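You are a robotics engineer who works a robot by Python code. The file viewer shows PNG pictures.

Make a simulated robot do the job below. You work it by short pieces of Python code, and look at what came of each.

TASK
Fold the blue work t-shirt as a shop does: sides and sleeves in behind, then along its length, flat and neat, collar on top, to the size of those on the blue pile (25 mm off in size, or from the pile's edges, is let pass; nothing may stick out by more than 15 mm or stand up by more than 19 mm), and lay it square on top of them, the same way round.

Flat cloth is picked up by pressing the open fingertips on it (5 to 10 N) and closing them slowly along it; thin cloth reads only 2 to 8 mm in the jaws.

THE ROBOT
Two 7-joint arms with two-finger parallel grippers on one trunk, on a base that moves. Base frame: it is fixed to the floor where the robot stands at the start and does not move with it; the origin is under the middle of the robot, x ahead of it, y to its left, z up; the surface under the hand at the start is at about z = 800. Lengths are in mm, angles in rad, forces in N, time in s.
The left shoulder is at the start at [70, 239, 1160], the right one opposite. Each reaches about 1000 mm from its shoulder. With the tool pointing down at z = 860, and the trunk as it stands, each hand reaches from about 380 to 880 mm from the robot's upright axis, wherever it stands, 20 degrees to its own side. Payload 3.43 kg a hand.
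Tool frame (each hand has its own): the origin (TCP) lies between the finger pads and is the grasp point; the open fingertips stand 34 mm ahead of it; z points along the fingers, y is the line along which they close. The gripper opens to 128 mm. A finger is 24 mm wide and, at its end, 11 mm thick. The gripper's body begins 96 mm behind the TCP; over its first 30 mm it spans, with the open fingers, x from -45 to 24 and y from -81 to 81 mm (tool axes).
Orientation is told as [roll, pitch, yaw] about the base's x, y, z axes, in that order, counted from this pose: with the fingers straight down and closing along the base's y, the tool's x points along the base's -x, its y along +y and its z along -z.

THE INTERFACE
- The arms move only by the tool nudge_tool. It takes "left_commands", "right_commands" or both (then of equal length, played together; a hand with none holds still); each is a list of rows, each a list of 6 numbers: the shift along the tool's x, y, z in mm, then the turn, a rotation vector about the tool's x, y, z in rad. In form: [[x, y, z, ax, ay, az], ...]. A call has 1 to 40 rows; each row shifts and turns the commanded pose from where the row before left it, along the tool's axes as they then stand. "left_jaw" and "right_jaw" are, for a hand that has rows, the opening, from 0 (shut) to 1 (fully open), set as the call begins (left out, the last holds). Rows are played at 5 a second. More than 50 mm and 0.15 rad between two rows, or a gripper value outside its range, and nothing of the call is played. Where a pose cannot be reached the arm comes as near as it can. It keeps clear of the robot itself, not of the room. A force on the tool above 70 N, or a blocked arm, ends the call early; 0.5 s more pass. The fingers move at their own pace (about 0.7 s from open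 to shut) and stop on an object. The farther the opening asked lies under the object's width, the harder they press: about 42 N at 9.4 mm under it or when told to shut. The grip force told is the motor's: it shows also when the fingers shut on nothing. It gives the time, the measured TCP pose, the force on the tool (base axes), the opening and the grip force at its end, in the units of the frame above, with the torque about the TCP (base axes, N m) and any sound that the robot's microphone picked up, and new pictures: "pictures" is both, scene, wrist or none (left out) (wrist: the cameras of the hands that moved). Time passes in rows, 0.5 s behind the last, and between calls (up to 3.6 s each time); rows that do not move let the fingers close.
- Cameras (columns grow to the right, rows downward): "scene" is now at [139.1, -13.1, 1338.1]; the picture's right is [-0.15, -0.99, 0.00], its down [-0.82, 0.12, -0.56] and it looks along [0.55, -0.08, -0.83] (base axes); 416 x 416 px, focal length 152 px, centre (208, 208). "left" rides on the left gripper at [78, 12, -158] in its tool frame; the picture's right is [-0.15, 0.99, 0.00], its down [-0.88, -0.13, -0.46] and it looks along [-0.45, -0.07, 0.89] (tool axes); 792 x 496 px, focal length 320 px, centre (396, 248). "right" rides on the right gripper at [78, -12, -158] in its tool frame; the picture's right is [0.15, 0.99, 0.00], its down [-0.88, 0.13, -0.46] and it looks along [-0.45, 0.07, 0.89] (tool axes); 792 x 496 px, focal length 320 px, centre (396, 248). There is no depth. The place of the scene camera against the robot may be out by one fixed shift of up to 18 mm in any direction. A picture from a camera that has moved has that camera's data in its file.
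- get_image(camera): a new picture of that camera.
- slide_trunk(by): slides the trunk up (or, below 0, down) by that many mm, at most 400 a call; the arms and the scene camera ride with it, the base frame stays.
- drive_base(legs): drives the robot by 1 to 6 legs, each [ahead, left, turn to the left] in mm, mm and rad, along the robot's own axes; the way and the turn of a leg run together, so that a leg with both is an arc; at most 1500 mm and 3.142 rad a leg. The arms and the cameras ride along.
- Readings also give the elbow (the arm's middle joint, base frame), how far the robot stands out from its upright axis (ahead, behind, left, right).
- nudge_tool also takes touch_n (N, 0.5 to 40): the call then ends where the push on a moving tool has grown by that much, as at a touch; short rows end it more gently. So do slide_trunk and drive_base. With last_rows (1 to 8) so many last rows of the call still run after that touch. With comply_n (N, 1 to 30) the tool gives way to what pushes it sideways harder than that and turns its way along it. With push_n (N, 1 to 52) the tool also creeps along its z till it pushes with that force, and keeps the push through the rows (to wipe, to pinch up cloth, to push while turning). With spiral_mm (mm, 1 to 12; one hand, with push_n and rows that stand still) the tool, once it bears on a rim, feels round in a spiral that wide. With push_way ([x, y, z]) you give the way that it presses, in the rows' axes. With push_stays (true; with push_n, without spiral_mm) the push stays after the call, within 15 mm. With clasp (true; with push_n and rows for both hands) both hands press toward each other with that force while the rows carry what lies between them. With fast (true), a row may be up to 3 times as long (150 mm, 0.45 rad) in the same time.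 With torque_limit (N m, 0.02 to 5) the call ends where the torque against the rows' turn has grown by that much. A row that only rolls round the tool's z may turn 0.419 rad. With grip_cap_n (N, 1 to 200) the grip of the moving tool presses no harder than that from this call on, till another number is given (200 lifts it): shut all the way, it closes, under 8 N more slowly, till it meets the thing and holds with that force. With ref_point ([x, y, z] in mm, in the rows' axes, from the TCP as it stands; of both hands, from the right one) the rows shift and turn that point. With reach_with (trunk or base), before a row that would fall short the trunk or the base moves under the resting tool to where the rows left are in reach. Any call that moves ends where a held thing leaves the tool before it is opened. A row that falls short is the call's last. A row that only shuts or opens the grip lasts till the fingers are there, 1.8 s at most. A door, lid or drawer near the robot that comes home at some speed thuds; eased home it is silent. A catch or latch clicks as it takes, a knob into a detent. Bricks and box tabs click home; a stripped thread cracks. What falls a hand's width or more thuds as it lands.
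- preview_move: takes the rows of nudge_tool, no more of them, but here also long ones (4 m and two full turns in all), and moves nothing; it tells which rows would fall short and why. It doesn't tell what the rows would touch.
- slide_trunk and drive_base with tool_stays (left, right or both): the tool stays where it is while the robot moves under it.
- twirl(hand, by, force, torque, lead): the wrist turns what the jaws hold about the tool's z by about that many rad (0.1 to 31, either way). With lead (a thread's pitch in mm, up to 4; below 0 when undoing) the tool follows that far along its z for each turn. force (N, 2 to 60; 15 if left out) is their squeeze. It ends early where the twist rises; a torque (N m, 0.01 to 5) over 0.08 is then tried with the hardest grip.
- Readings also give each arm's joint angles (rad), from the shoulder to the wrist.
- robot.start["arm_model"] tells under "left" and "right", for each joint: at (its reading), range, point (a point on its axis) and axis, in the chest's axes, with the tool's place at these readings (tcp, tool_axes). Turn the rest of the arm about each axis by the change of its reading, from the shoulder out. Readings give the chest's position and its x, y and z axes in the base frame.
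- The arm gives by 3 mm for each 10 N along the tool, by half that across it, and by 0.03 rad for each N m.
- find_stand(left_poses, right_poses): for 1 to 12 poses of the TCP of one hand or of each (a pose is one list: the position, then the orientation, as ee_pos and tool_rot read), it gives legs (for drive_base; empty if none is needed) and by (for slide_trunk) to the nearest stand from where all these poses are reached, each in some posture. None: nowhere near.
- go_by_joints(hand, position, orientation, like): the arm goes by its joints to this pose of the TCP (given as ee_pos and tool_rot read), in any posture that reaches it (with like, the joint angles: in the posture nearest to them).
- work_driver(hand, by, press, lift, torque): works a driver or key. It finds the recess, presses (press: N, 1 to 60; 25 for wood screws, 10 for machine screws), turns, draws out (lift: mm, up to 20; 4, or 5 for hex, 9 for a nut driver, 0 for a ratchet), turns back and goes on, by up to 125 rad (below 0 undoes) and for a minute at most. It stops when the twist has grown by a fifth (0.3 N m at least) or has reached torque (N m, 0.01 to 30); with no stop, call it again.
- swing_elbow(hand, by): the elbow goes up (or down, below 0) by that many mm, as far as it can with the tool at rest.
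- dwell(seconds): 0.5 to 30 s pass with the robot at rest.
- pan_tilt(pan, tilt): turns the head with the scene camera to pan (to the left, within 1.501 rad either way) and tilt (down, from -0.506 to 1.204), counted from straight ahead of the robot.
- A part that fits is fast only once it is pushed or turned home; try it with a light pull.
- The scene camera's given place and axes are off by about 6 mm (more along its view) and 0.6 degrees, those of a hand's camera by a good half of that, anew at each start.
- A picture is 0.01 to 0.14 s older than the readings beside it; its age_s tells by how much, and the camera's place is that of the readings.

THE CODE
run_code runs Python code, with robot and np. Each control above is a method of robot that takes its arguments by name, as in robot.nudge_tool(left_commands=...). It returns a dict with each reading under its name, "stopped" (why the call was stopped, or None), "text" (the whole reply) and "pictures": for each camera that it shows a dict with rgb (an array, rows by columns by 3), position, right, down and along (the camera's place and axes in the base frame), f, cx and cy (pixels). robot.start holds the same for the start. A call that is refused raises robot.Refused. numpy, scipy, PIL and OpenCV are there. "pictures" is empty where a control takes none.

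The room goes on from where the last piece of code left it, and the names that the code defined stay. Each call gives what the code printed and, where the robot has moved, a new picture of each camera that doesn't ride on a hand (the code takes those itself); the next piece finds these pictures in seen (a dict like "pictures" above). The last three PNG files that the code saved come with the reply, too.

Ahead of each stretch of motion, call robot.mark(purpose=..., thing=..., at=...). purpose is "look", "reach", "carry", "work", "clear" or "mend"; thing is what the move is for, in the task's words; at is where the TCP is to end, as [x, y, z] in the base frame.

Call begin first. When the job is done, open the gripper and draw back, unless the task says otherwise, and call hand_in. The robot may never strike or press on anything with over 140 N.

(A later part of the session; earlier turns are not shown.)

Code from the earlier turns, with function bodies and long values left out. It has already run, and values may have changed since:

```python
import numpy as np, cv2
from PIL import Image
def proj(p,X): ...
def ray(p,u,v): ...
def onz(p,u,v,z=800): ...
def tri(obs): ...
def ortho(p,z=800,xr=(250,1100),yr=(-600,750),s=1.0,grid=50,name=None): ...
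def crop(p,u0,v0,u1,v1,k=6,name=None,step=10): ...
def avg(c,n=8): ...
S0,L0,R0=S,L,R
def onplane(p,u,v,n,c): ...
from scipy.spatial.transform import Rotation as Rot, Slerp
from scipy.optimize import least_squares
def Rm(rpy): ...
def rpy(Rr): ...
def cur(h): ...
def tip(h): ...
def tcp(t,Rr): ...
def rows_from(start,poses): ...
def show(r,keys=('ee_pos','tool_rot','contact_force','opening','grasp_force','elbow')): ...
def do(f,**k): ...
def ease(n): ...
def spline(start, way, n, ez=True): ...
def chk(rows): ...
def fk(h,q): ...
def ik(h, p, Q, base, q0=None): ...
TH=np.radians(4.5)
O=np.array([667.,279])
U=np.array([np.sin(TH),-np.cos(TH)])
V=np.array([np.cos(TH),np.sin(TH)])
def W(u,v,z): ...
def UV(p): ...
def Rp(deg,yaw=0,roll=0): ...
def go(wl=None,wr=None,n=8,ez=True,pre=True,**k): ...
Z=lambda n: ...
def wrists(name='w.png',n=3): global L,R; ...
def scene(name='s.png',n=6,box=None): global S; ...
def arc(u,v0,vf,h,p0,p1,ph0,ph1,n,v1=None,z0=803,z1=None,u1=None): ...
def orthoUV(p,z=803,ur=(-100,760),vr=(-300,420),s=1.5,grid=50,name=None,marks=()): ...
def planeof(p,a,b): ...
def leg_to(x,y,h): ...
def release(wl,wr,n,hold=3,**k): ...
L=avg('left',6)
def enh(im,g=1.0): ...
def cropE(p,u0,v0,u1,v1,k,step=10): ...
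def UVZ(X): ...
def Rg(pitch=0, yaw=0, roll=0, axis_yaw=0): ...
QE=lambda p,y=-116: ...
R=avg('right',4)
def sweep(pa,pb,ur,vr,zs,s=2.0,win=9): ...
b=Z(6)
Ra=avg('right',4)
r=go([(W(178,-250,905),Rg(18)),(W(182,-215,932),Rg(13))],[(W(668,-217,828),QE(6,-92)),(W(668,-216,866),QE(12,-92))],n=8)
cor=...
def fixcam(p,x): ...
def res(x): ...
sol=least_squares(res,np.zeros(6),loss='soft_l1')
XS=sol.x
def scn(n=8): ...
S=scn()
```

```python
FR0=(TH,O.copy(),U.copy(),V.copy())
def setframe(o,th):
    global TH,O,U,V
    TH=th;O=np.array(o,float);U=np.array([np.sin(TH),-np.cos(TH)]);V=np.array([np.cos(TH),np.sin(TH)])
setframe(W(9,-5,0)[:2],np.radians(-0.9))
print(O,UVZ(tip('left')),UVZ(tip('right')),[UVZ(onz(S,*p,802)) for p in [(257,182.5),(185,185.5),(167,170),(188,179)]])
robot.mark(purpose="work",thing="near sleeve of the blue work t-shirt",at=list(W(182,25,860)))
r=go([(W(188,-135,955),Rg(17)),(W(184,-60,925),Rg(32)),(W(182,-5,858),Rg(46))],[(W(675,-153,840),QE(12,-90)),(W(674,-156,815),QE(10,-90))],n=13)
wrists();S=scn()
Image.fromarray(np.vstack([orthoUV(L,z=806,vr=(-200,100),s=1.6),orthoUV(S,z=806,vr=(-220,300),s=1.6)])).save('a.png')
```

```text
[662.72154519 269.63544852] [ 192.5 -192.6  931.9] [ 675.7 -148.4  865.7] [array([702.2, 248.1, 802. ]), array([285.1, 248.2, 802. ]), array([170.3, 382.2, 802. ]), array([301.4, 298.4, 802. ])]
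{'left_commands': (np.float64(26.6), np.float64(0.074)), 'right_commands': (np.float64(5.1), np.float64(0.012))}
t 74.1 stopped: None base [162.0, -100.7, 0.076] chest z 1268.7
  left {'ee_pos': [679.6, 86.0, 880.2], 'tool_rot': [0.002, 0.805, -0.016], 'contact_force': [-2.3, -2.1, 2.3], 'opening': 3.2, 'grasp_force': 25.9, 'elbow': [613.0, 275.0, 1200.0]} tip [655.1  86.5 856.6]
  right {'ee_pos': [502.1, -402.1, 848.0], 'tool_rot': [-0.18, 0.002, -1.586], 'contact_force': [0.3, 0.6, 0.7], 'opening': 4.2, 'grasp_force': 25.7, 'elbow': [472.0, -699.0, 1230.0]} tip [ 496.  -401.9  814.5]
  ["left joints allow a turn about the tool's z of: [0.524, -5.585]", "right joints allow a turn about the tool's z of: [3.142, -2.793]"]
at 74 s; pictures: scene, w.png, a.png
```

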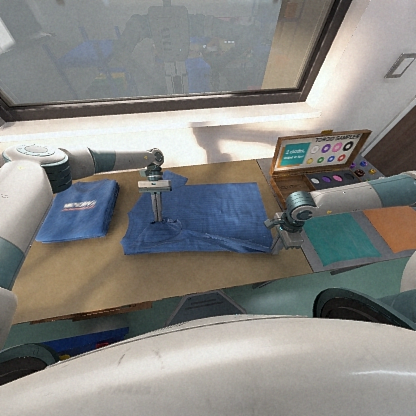

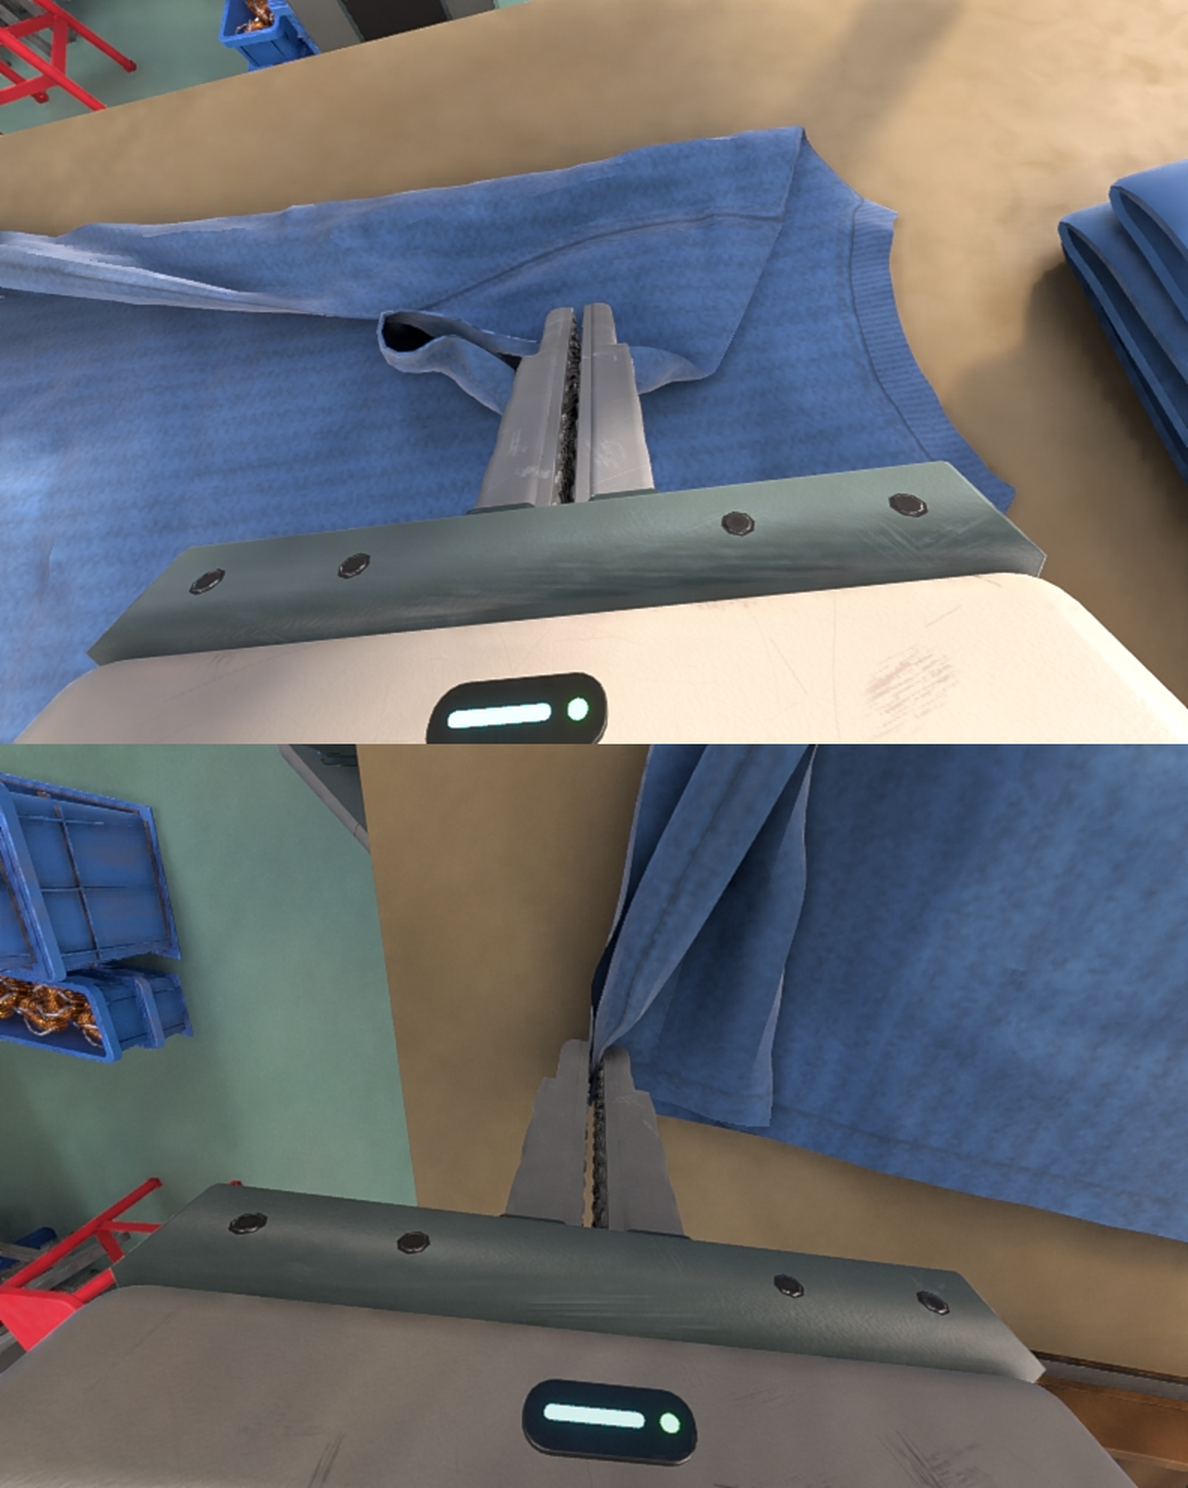

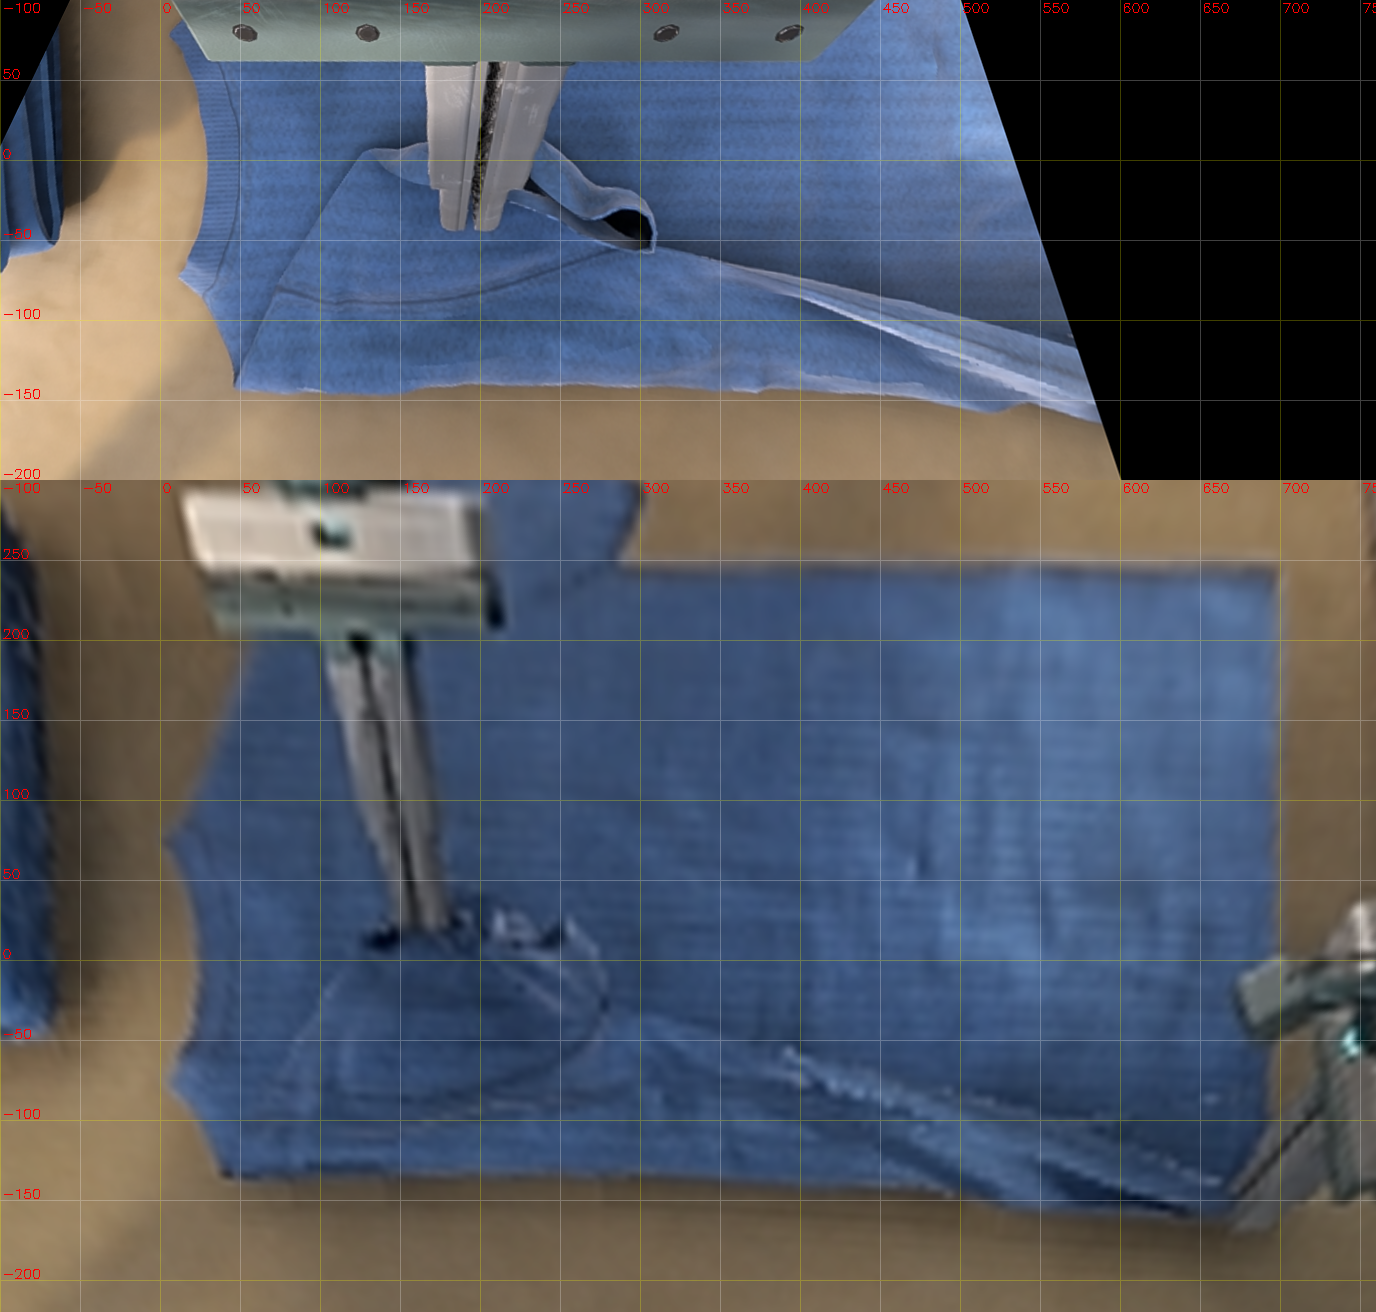

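```python
robot.mark(purpose="mend",thing="side seam near the hem of the blue work t-shirt",at=list(W(615,-132,852)))
r=do(robot.nudge_tool,right_commands=Z(3),right_jaw=0.24)
Ra=avg('right',6)
r=go(None,[(W(672,-155,845),QE(6,-88)),(W(640,-128,858),QE(0,-80))],n=6)
Rb=avg('right',6)
Image.fromarray(np.hstack([cropE(Ra,330,0,590,300,3),cropE(Rb,300,0,560,300,3)])).resize((1872,1080)).save('c.png')
us,vs,H,C=sweep(Ra,Rb,(540,720),(-190,-40),np.arange(795,850,0.5),win=5)
cols=(560,580,600,620,640,655,670)
print('   u:',cols)
for v in range(-60,-180,-5):
    i=np.argmin(abs(vs-v));print(v,' '.join(f"{H[i,np.argmin(abs(us-u))]:.0f}({C[i,np.argmin(abs(us-u))]:.1f})" for u in cols))
orthoUV(Rb,z=822,ur=(500,740),vr=(-200,-20),s=4,grid=20,name='a.png');
```

```text
t 75.1 stopped: None base [162.0, -100.7, 0.076] chest z 1268.7
  left {'ee_pos': [679.9, 86.3, 881.3], 'tool_rot': [0.002, 0.805, -0.016], 'contact_force': [-1.9, -1.7, 2.5], 'opening': 3.2, 'grasp_force': 25.5, 'elbow': [613.0, 275.0, 1201.0]} tip [655.4  86.8 857.7]
  right {'ee_pos': [501.9, -401.8, 848.1], 'tool_rot': [-0.171, 0.002, -1.587], 'contact_force': [0.3, -0.2, 0.7], 'opening': 31.2, 'grasp_force': 0.0, 'elbow': [471.0, -699.0, 1230.0]} tip [ 496.1 -401.6  814.6]
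  ["right joints allow a turn about the tool's z of: [3.142, -2.793]"]
{'right_commands': (np.float64(15.2), np.float64(0.058))}
t 77.0 stopped: None base [162.0, -100.7, 0.076] chest z 1268.0
  left {'ee_pos': [679.1, 86.5, 881.5], 'tool_rot': [0.002, 0.805, -0.016], 'contact_force': [-2.1, -1.8, 2.3], 'opening': 3.2, 'grasp_force': 25.9, 'elbow': [612.0, 276.0, 1201.0]} tip [654.6  87.  857.9]
  right {'ee_pos': [524.4, -368.6, 891.7], 'tool_rot': [-0.004, 0.0, -1.417], 'contact_force': [-0.6, -0.1, 0.7], 'opening': 31.2, 'grasp_force': 0.1, 'elbow': [495.0, -685.0, 1244.0]} tip [ 524.3 -368.6  857.7]
  ["right joints allow a turn about the tool's z of: [3.142, -2.967]"]
   u: (560, 580, 600, 620, 640, 655, 670)
-60 810(0.5) 804(0.9) 803(0.9) 802(0.8) 803(0.9) 800(0.6) 846(0.2)
-65 804(0.3) 805(0.7) 804(0.9) 802(0.9) 804(0.9) 795(0.6) 795(0.1)
-70 807(0.4) 840(0.4) 806(0.7) 803(0.9) 802(0.9) 795(0.5) 832(0.2)
-75 824(0.5) 840(0.3) 849(0.5) 804(0.9) 803(0.9) 795(0.8) 828(0.4)
-80 827(0.3) 800(0.1) 850(0.4) 807(0.8) 810(0.9) 795(0.8) 828(0.4)
-85 828(0.2) 816(-0.0) 850(0.3) 803(0.7) 816(0.9) 804(0.5) 829(0.3)
-90 818(0.2) 830(-0.1) 807(0.1) 850(0.7) 832(0.8) 833(0.1) 843(0.2)
-95 796(0.5) 795(0.1) 814(0.1) 850(0.5) 842(0.5) 800(0.2) 822(0.3)
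-100 806(0.2) 830(0.1) 808(0.4) 840(0.4) 846(0.0) 850(0.1) 807(0.2)
-105 795(0.2) 824(0.4) 810(0.5) 849(0.4) 801(0.2) 795(0.1) 795(0.1)
-110 795(0.5) 795(0.5) 814(0.2) 814(0.2) 836(0.4) 823(0.3) 808(0.5)
-115 795(0.4) 795(0.3) 815(0.3) 795(0.0) 848(0.3) 796(0.4) 795(0.2)
-120 806(0.3) 850(0.3) 849(0.1) 801(0.3) 800(0.3) 805(0.4) 828(0.3)
-125 808(0.2) 850(0.5) 795(0.2) 798(0.0) 826(0.4) 802(0.2) 795(0.5)
-130 841(0.5) 850(0.2) 850(0.0) 814(0.4) 839(0.6) 848(-0.1) 795(0.3)
-135 844(0.3) 795(-0.1) 795(0.1) 822(0.7) 844(0.4) 840(-0.1) 795(0.2)
-140 826(0.1) 812(0.6) 810(0.3) 822(0.7) 810(0.6) 795(0.1) 821(0.5)
-145 846(0.2) 850(0.5) 850(0.8) 850(0.5) 814(0.1) 795(0.2) 818(0.4)
-150 850(0.2) 850(0.7) 850(0.9) 850(0.7) 850(-0.0) 834(0.1) 808(0.2)
-155 812(0.2) 847(0.3) 848(0.7) 850(0.8) 824(0.1) 800(-0.1) 846(0.2)
-160 827(0.3) 847(0.3) 802(0.2) 837(0.3) 816(0.4) 802(0.3) 804(0.2)
-165 828(0.2) 824(0.4) 833(0.5) 836(0.3) 842(0.3) 800(0.3) 795(0.4)
-170 812(0.1) 795(0.3) 824(0.6) 838(0.4) 846(0.2) 830(0.2) 838(0.5)
-175 807(0.3) 805(0.2) 820(0.4) 842(0.6) 845(0.5) 850(0.1) 840(0.4)
at 77 s; pictures: scene, c.png, a.png
```

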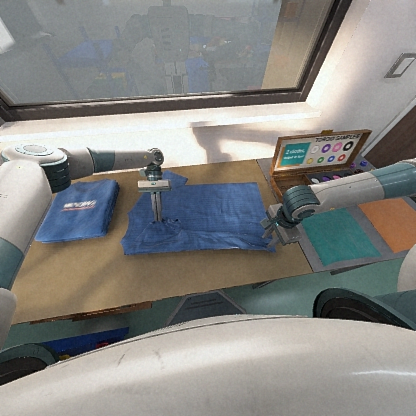

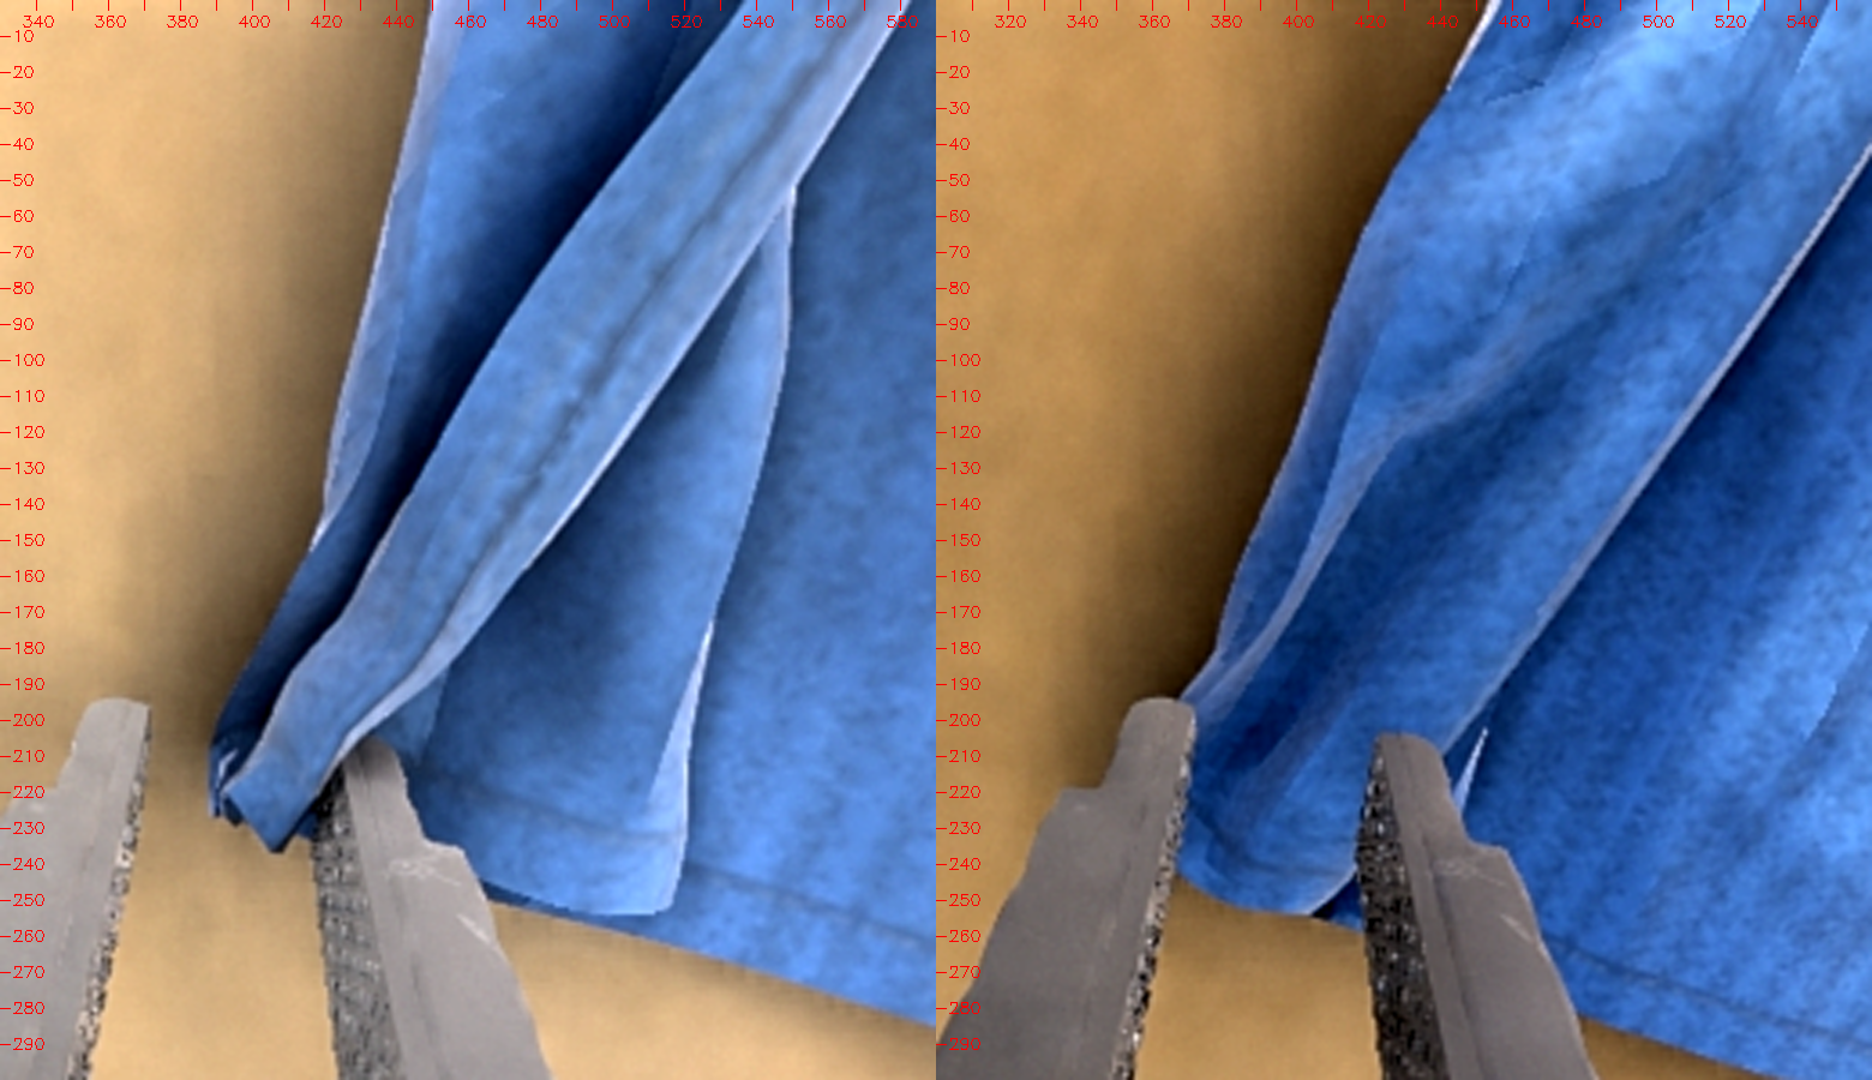

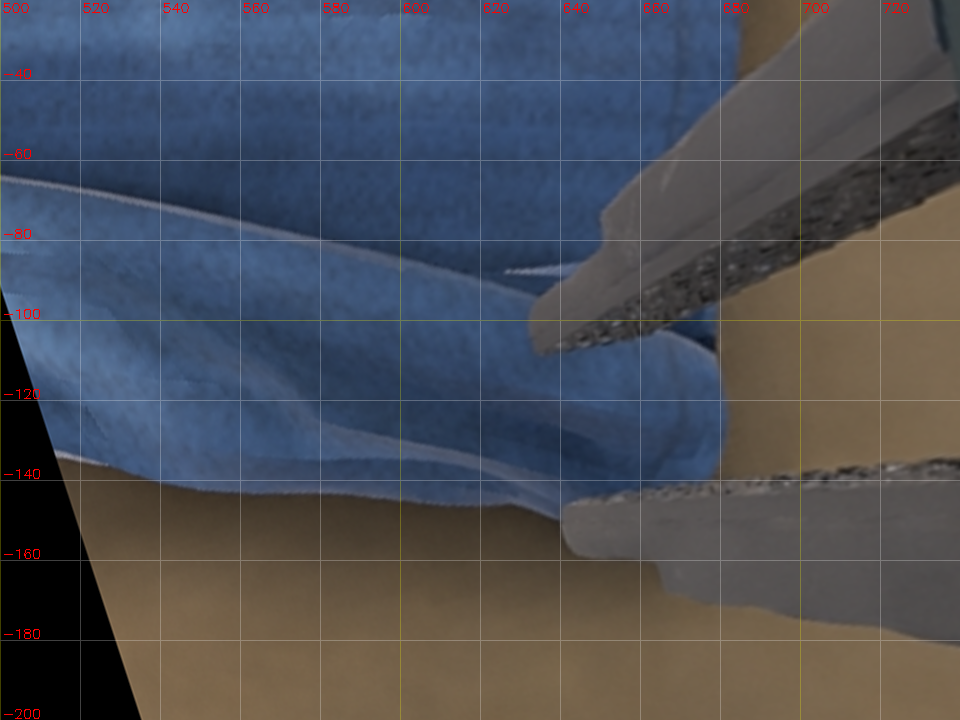

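```python
r=go(None,[(W(660,-100,856),QE(0,-104))],n=4)
Rc=avg('right',6)
Image.fromarray(np.hstack([cropE(Rb,280,40,540,320,3),cropE(Rc,250,40,510,320,3)])).resize((1872,1008)).save('c.png')
us,vs,H,C=sweep(Rb,Rc,(540,720),(-190,-40),np.arange(795,850,0.5),win=5)
cols=(560,580,600,615,630,645,660,672)
print('   u:',cols)
for v in range(-60,-170,-5):
    i=np.argmin(abs(vs-v));print(v,' '.join(f"{H[i,np.argmin(abs(us-u))]:.0f}({C[i,np.argmin(abs(us-u))]:.1f})" for u in cols))
orthoUV(Rc,z=822,ur=(500,740),vr=(-200,-20),s=4,grid=20,name='a.png');
```

```text
{'right_commands': (np.float64(10.6), np.float64(0.127))}
t 78.4 stopped: None base [162.0, -100.7, 0.076] chest z 1268.0
  left {'ee_pos': [679.2, 86.7, 881.3], 'tool_rot': [0.002, 0.805, -0.016], 'contact_force': [-2.2, -1.5, 2.5], 'opening': 3.2, 'grasp_force': 26.1, 'elbow': [612.0, 276.0, 1201.0]} tip [654.7  87.2 857.7]
  right {'ee_pos': [553.7, -388.5, 890.8], 'tool_rot': [-0.002, 0.0, -1.831], 'contact_force': [-0.4, 0.0, 0.5], 'opening': 31.2, 'grasp_force': 0.1, 'elbow': [476.0, -697.0, 1243.0]} tip [ 553.6 -388.5  856.8]
  ["right joints allow a turn about the tool's z of: [2.967, -3.142]"]
   u: (560, 580, 600, 615, 630, 645, 660, 672)
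-60 801(0.4) 799(0.9) 798(0.9) 798(0.9) 798(0.9) 798(0.9) 796(0.2) 842(0.1)
-65 816(0.7) 803(0.2) 798(0.9) 798(0.9) 798(0.9) 798(0.9) 795(0.4) 796(0.2)
-70 816(1.0) 816(0.5) 800(0.3) 798(0.9) 798(0.9) 799(0.9) 800(0.2) 805(0.1)
-75 816(0.9) 818(0.9) 816(0.5) 799(0.3) 799(0.5) 806(0.9) 822(0.2) 830(0.2)
-80 818(0.7) 818(0.9) 820(0.9) 816(0.5) 810(0.7) 807(0.9) 822(0.3) 808(0.2)
-85 822(0.9) 820(0.7) 820(1.0) 820(0.9) 810(0.6) 810(0.6) 822(0.2) 834(0.3)
-90 822(0.9) 823(0.9) 821(0.8) 820(0.9) 845(0.5) 813(0.2) 844(0.3) 834(0.4)
-95 820(0.8) 822(0.9) 824(0.8) 822(0.8) 820(0.9) 841(0.2) 846(0.4) 811(0.5)
-100 818(0.9) 820(0.8) 824(0.8) 825(0.8) 822(0.6) 842(0.2) 846(0.3) 811(0.8)
-105 818(0.8) 817(0.9) 822(0.8) 825(0.9) 822(0.5) 849(0.1) 795(0.1) 811(0.8)
-110 820(0.5) 814(0.9) 818(0.7) 822(0.7) 824(0.7) 822(0.3) 822(0.3) 816(0.5)
-115 825(0.8) 814(0.8) 814(0.7) 817(0.3) 824(0.7) 822(0.4) 809(0.3) 820(0.5)
-120 826(0.9) 814(0.8) 812(0.7) 812(0.7) 834(0.6) 838(0.4) 808(0.4) 804(0.4)
-125 827(0.9) 816(0.6) 812(0.8) 812(0.8) 810(0.7) 810(0.8) 808(0.3) 827(0.2)
-130 822(0.5) 822(0.7) 812(0.7) 812(0.9) 810(0.6) 810(0.9) 809(0.5) 816(0.3)
-135 811(0.4) 841(0.7) 820(0.8) 820(0.7) 826(0.5) 808(0.8) 808(0.5) 843(0.1)
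-140 810(0.9) 811(0.8) 846(0.8) 841(0.5) 826(0.6) 811(0.5) 822(0.2) 844(0.1)
-145 810(1.0) 810(0.9) 809(1.0) 809(0.9) 808(0.9) 809(0.4) 810(0.1) 814(0.2)
-150 810(0.9) 810(0.9) 809(1.0) 809(1.0) 808(0.9) 809(0.4) 837(0.4) 840(0.3)
-155 842(0.4) 809(0.3) 806(0.3) 809(0.7) 808(0.7) 847(0.3) 838(0.4) 849(0.2)
-160 839(0.5) 837(0.3) 798(0.3) 796(0.3) 795(0.4) 796(0.5) 846(0.0) 795(0.5)
-165 833(0.3) 850(0.3) 795(0.3) 836(0.4) 795(0.3) 795(0.1) 795(0.3) 795(0.7)
at 78 s; pictures: scene, c.png, a.png
```

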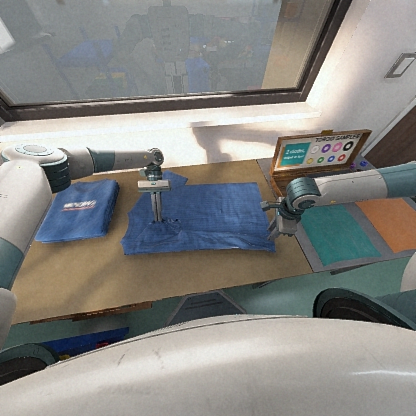

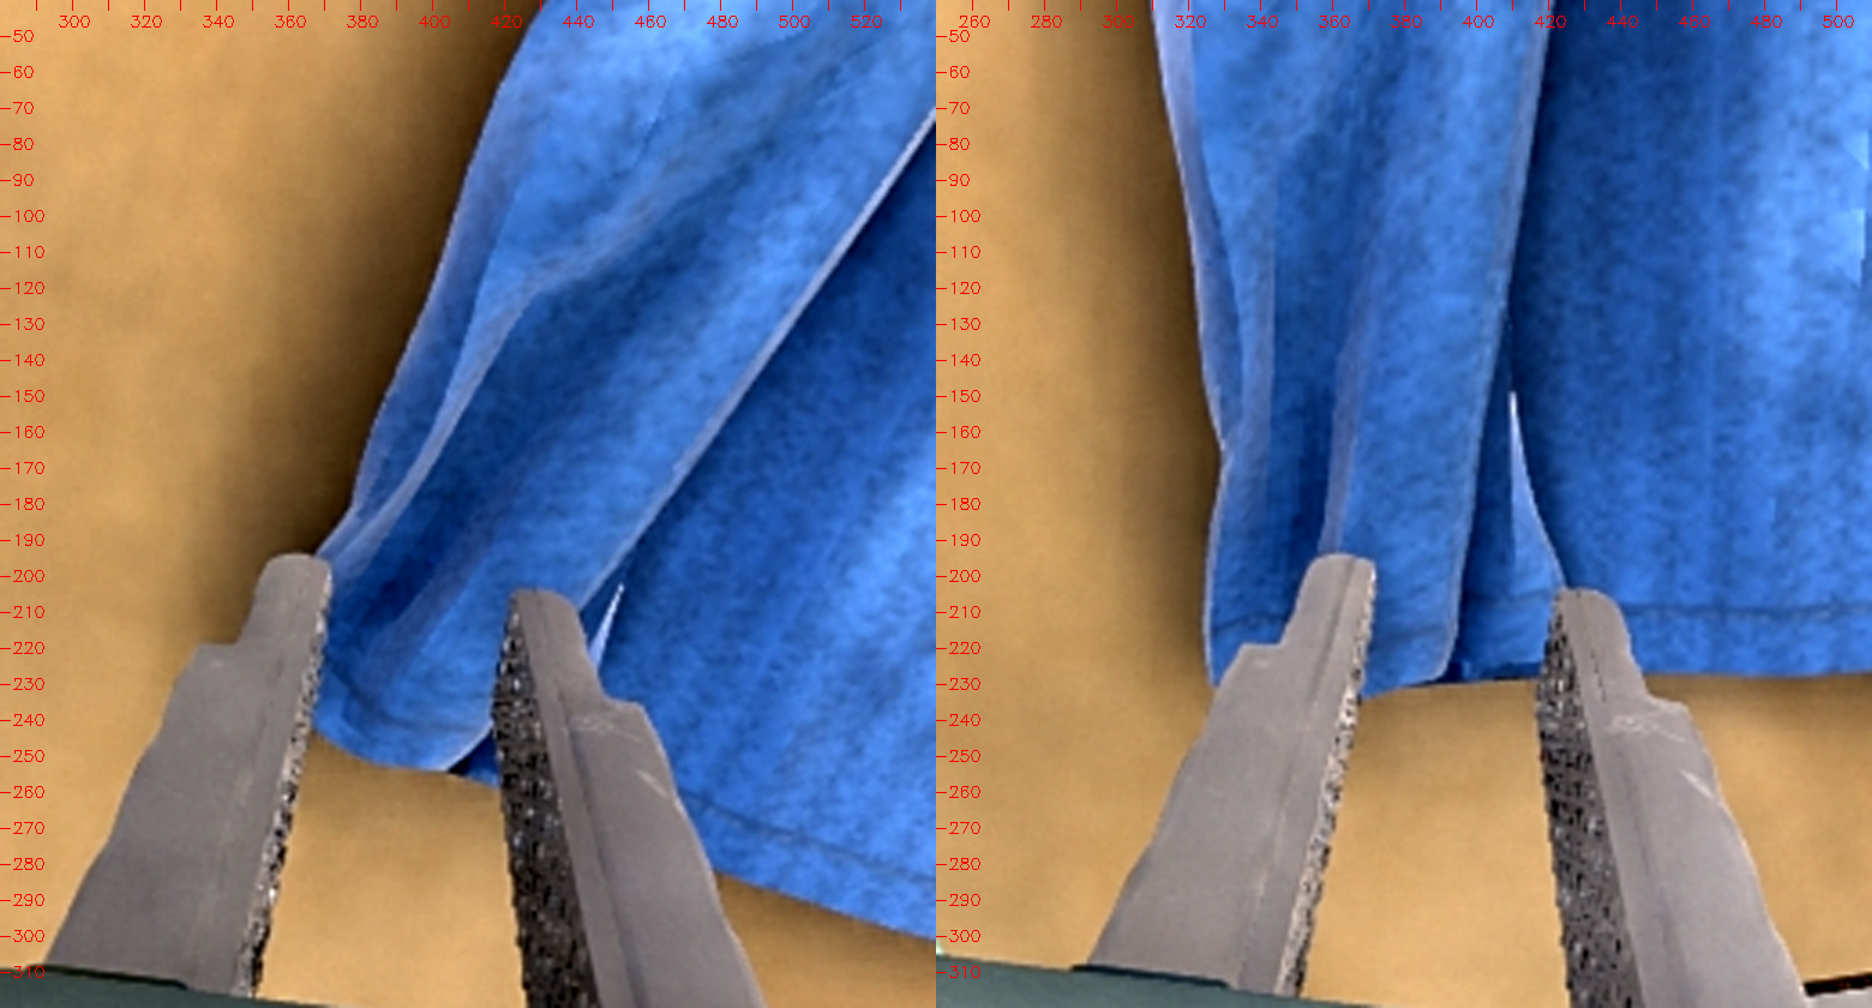

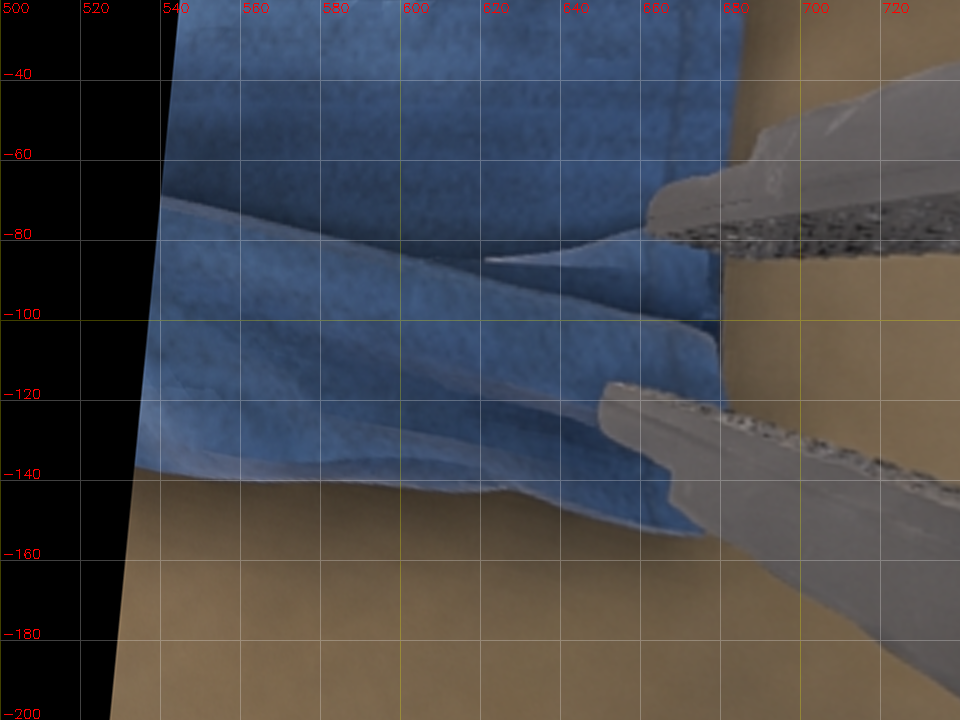

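```python
robot.mark(purpose="mend",thing="side seam near the hem of the blue work t-shirt",at=list(W(658,-108,850)))
r=go(None,[(W(659,-107,835),QE(0,-104)),(W(659,-107,816),QE(0,-104))],n=5,right_jaw=0.3)
Ra=avg('right',3)
r=do(robot.nudge_tool,right_commands=Z(5),right_jaw=0,grip_cap_n=30)
Rb=avg('right',3)
if r['right_opening']>1.5:
    r=go(None,[(W(662,-108,840),QE(1,-100)),(W(666,-112,866),QE(4,-95))],n=6)
R=avg('right',3);S=scn()
Image.fromarray(np.hstack([cropE(x,290,40,500,320,3) for x in(Ra,Rb,R)])).save('c.png')
orthoUV(S,z=806,vr=(-220,300),s=1.6,name='a.png');
```

```text
{'right_commands': (np.float64(10.6), np.float64(0.001))}
t 79.9 stopped: None base [162.0, -100.7, 0.076] chest z 1269.0
  left {'ee_pos': [679.2, 86.6, 881.3], 'tool_rot': [0.002, 0.805, -0.016], 'contact_force': [-2.2, -1.5, 2.3], 'opening': 3.2, 'grasp_force': 26.1, 'elbow': [612.0, 276.0, 1201.0]} tip [654.7  87.1 857.7]
  right {'ee_pos': [545.1, -388.2, 849.7], 'tool_rot': [0.004, 0.0, -1.831], 'contact_force': [-0.4, -0.1, 0.8], 'opening': 38.2, 'grasp_force': 0.0, 'elbow': [482.0, -692.0, 1223.0]} tip [ 545.2 -388.2  815.7]
  ["right joints allow a turn about the tool's z of: [2.967, -3.316]"]
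t 82.0 stopped: None base [162.0, -100.7, 0.076] chest z 1269.0
  left {'ee_pos': [679.2, 86.7, 881.4], 'tool_rot': [0.002, 0.805, -0.016], 'contact_force': [-1.9, -1.6, 2.3], 'opening': 3.2, 'grasp_force': 25.7, 'elbow': [612.0, 276.0, 1201.0]} tip [654.7  87.2 857.8]
  right {'ee_pos': [545.3, -387.8, 849.9], 'tool_rot': [0.0, 0.0, -1.831], 'contact_force': [-0.4, -0.3, 0.6], 'opening': 3.0, 'grasp_force': 25.7, 'elbow': [482.0, -691.0, 1223.0]} tip [ 545.3 -387.8  815.9]
  ["right joints allow a turn about the tool's z of: [2.967, -3.316]"]
{'right_commands': (np.float64(10.9), np.float64(0.039))}
t 83.6 stopped: None base [162.0, -100.7, 0.076] chest z 1268.4
  left {'ee_pos': [679.2, 86.6, 881.4], 'tool_rot': [0.002, 0.805, -0.016], 'contact_force': [-2.2, -1.8, 2.6], 'opening': 3.2, 'grasp_force': 26.1, 'elbow': [612.0, 276.0, 1201.0]} tip [654.7  87.1 857.8]
  right {'ee_pos': [542.3, -394.4, 899.2], 'tool_rot': [-0.072, 0.002, -1.67], 'contact_force': [-0.4, -0.2, 0.5], 'opening': 3.0, 'grasp_force': 25.9, 'elbow': [471.0, -701.0, 1254.0]} tip [ 539.9 -394.1  865.3]
  ["right joints allow a turn about the tool's z of: [3.142, -2.967]"]
at 84 s; pictures: scene, c.png, a.png
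```

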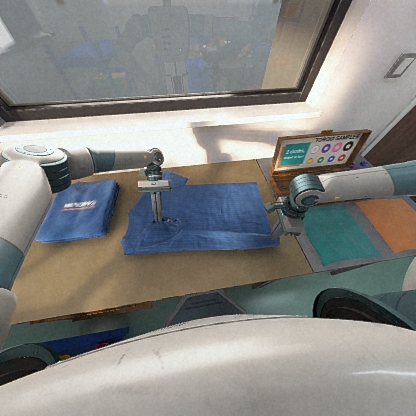

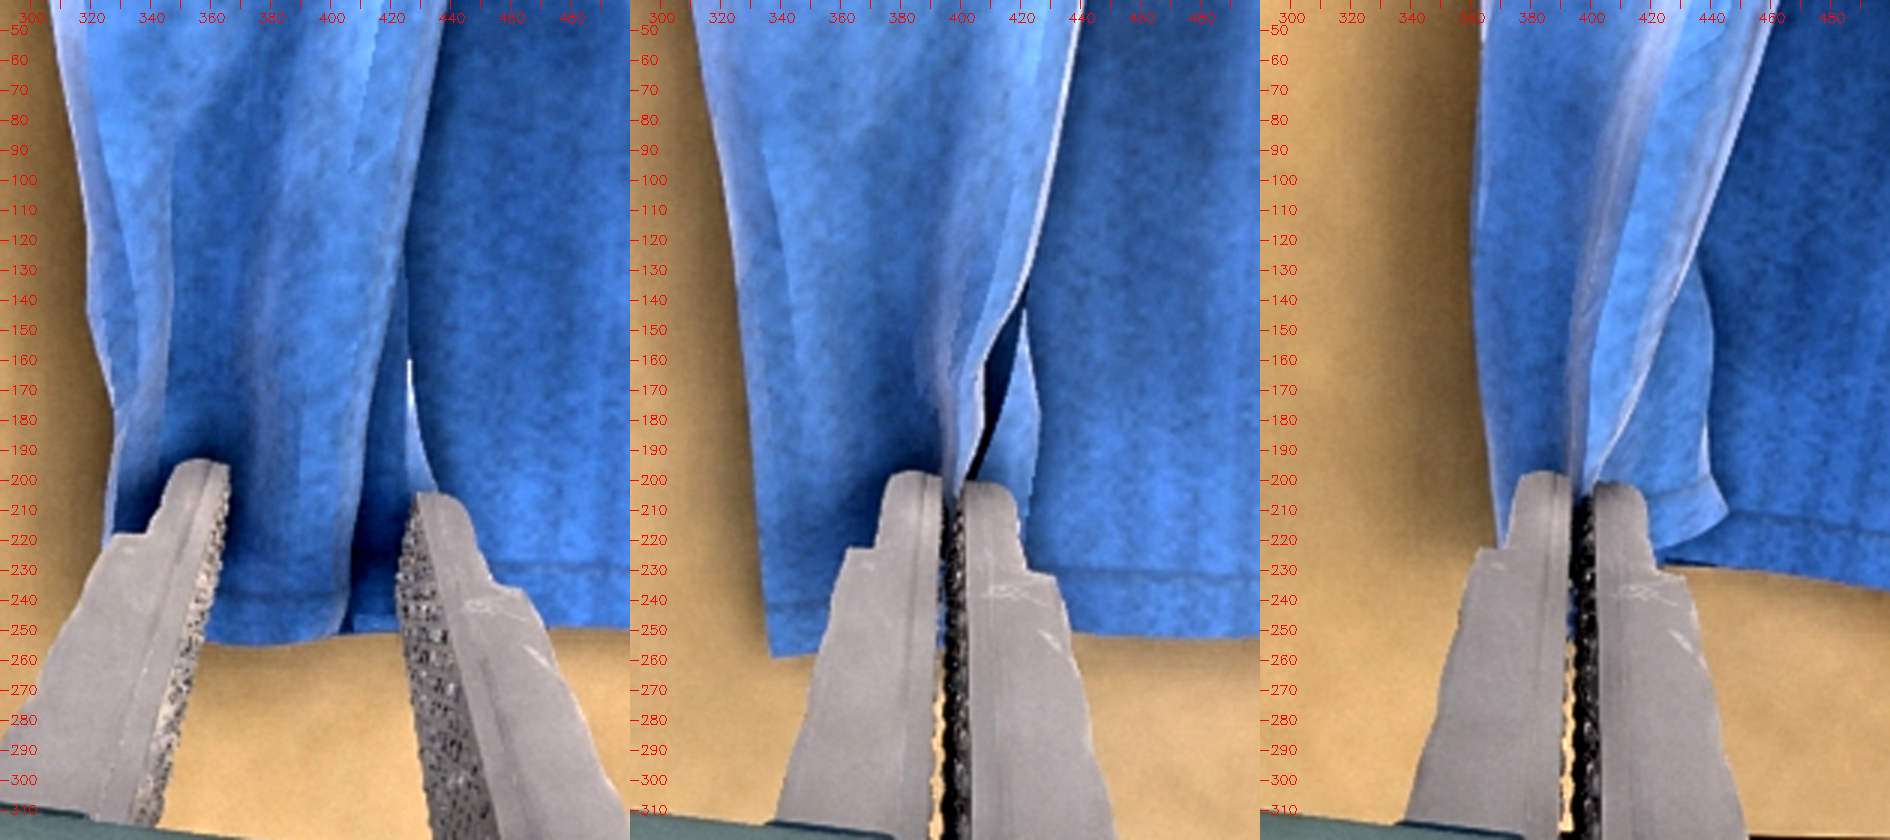

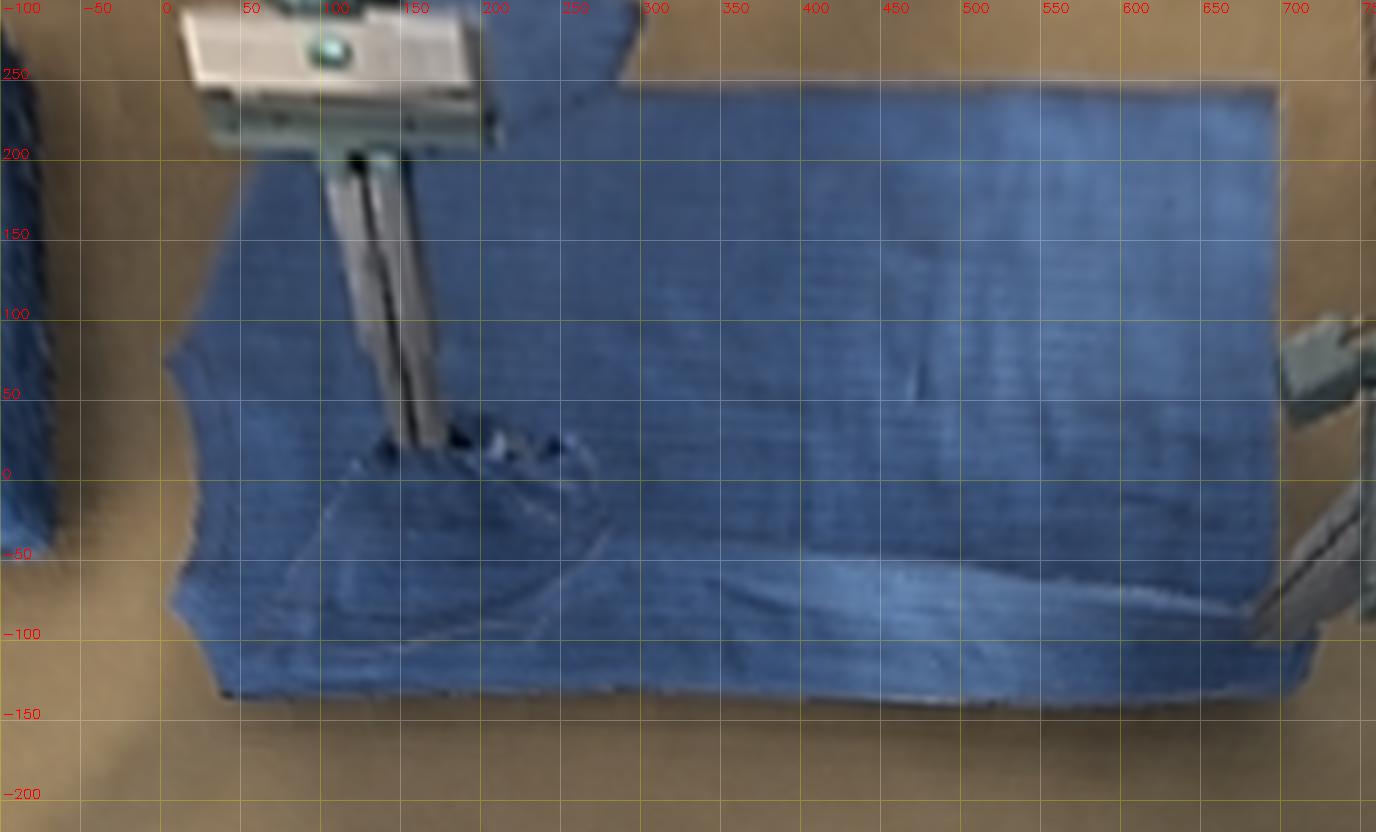

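```python
robot.mark(purpose="work",thing="near side and sleeve of the blue work t-shirt",at=list(W(670,-70,850)))
r=go([(W(182,-1,840),Rg(48)),(W(182,2,821),Rg(49))],[(W(668,-90,850),QE(18,-93)),(W(670,-72,823),QE(30,-92))],n=7)
wrists();S=scn()
Image.fromarray(np.vstack([orthoUV(R,z=806,vr=(-200,50),s=1.6),orthoUV(S,z=806,vr=(-200,300),s=1.6)])).save('a.png')
```

```text
{'left_commands': (np.float64(7.2), np.float64(0.012)), 'right_commands': (np.float64(13.8), np.float64(0.084))}
t 86.6 stopped: None base [162.0, -100.7, 0.076] chest z 1268.4
  left {'ee_pos': [688.2, 87.7, 843.1], 'tool_rot': [-0.007, 0.859, -0.019], 'contact_force': [-2.6, -1.7, 4.1], 'opening': 3.2, 'grasp_force': 26.1, 'elbow': [613.0, 247.0, 1163.9]} tip [662.5  88.  820.9]
  right {'ee_pos': [597.8, -400.9, 852.0], 'tool_rot': [-0.52, -0.007, -1.621], 'contact_force': [0.4, -0.9, 0.4], 'opening': 2.9, 'grasp_force': 25.4, 'elbow': [542.0, -645.0, 1229.0]} tip [ 580.9 -400.3  822.5]
  ["left joints allow a turn about the tool's z of: [0.524, -5.76]", "right joints allow a turn about the tool's z of: [3.665, -2.269]"]
at 87 s; pictures: scene, w.png, a.png
```

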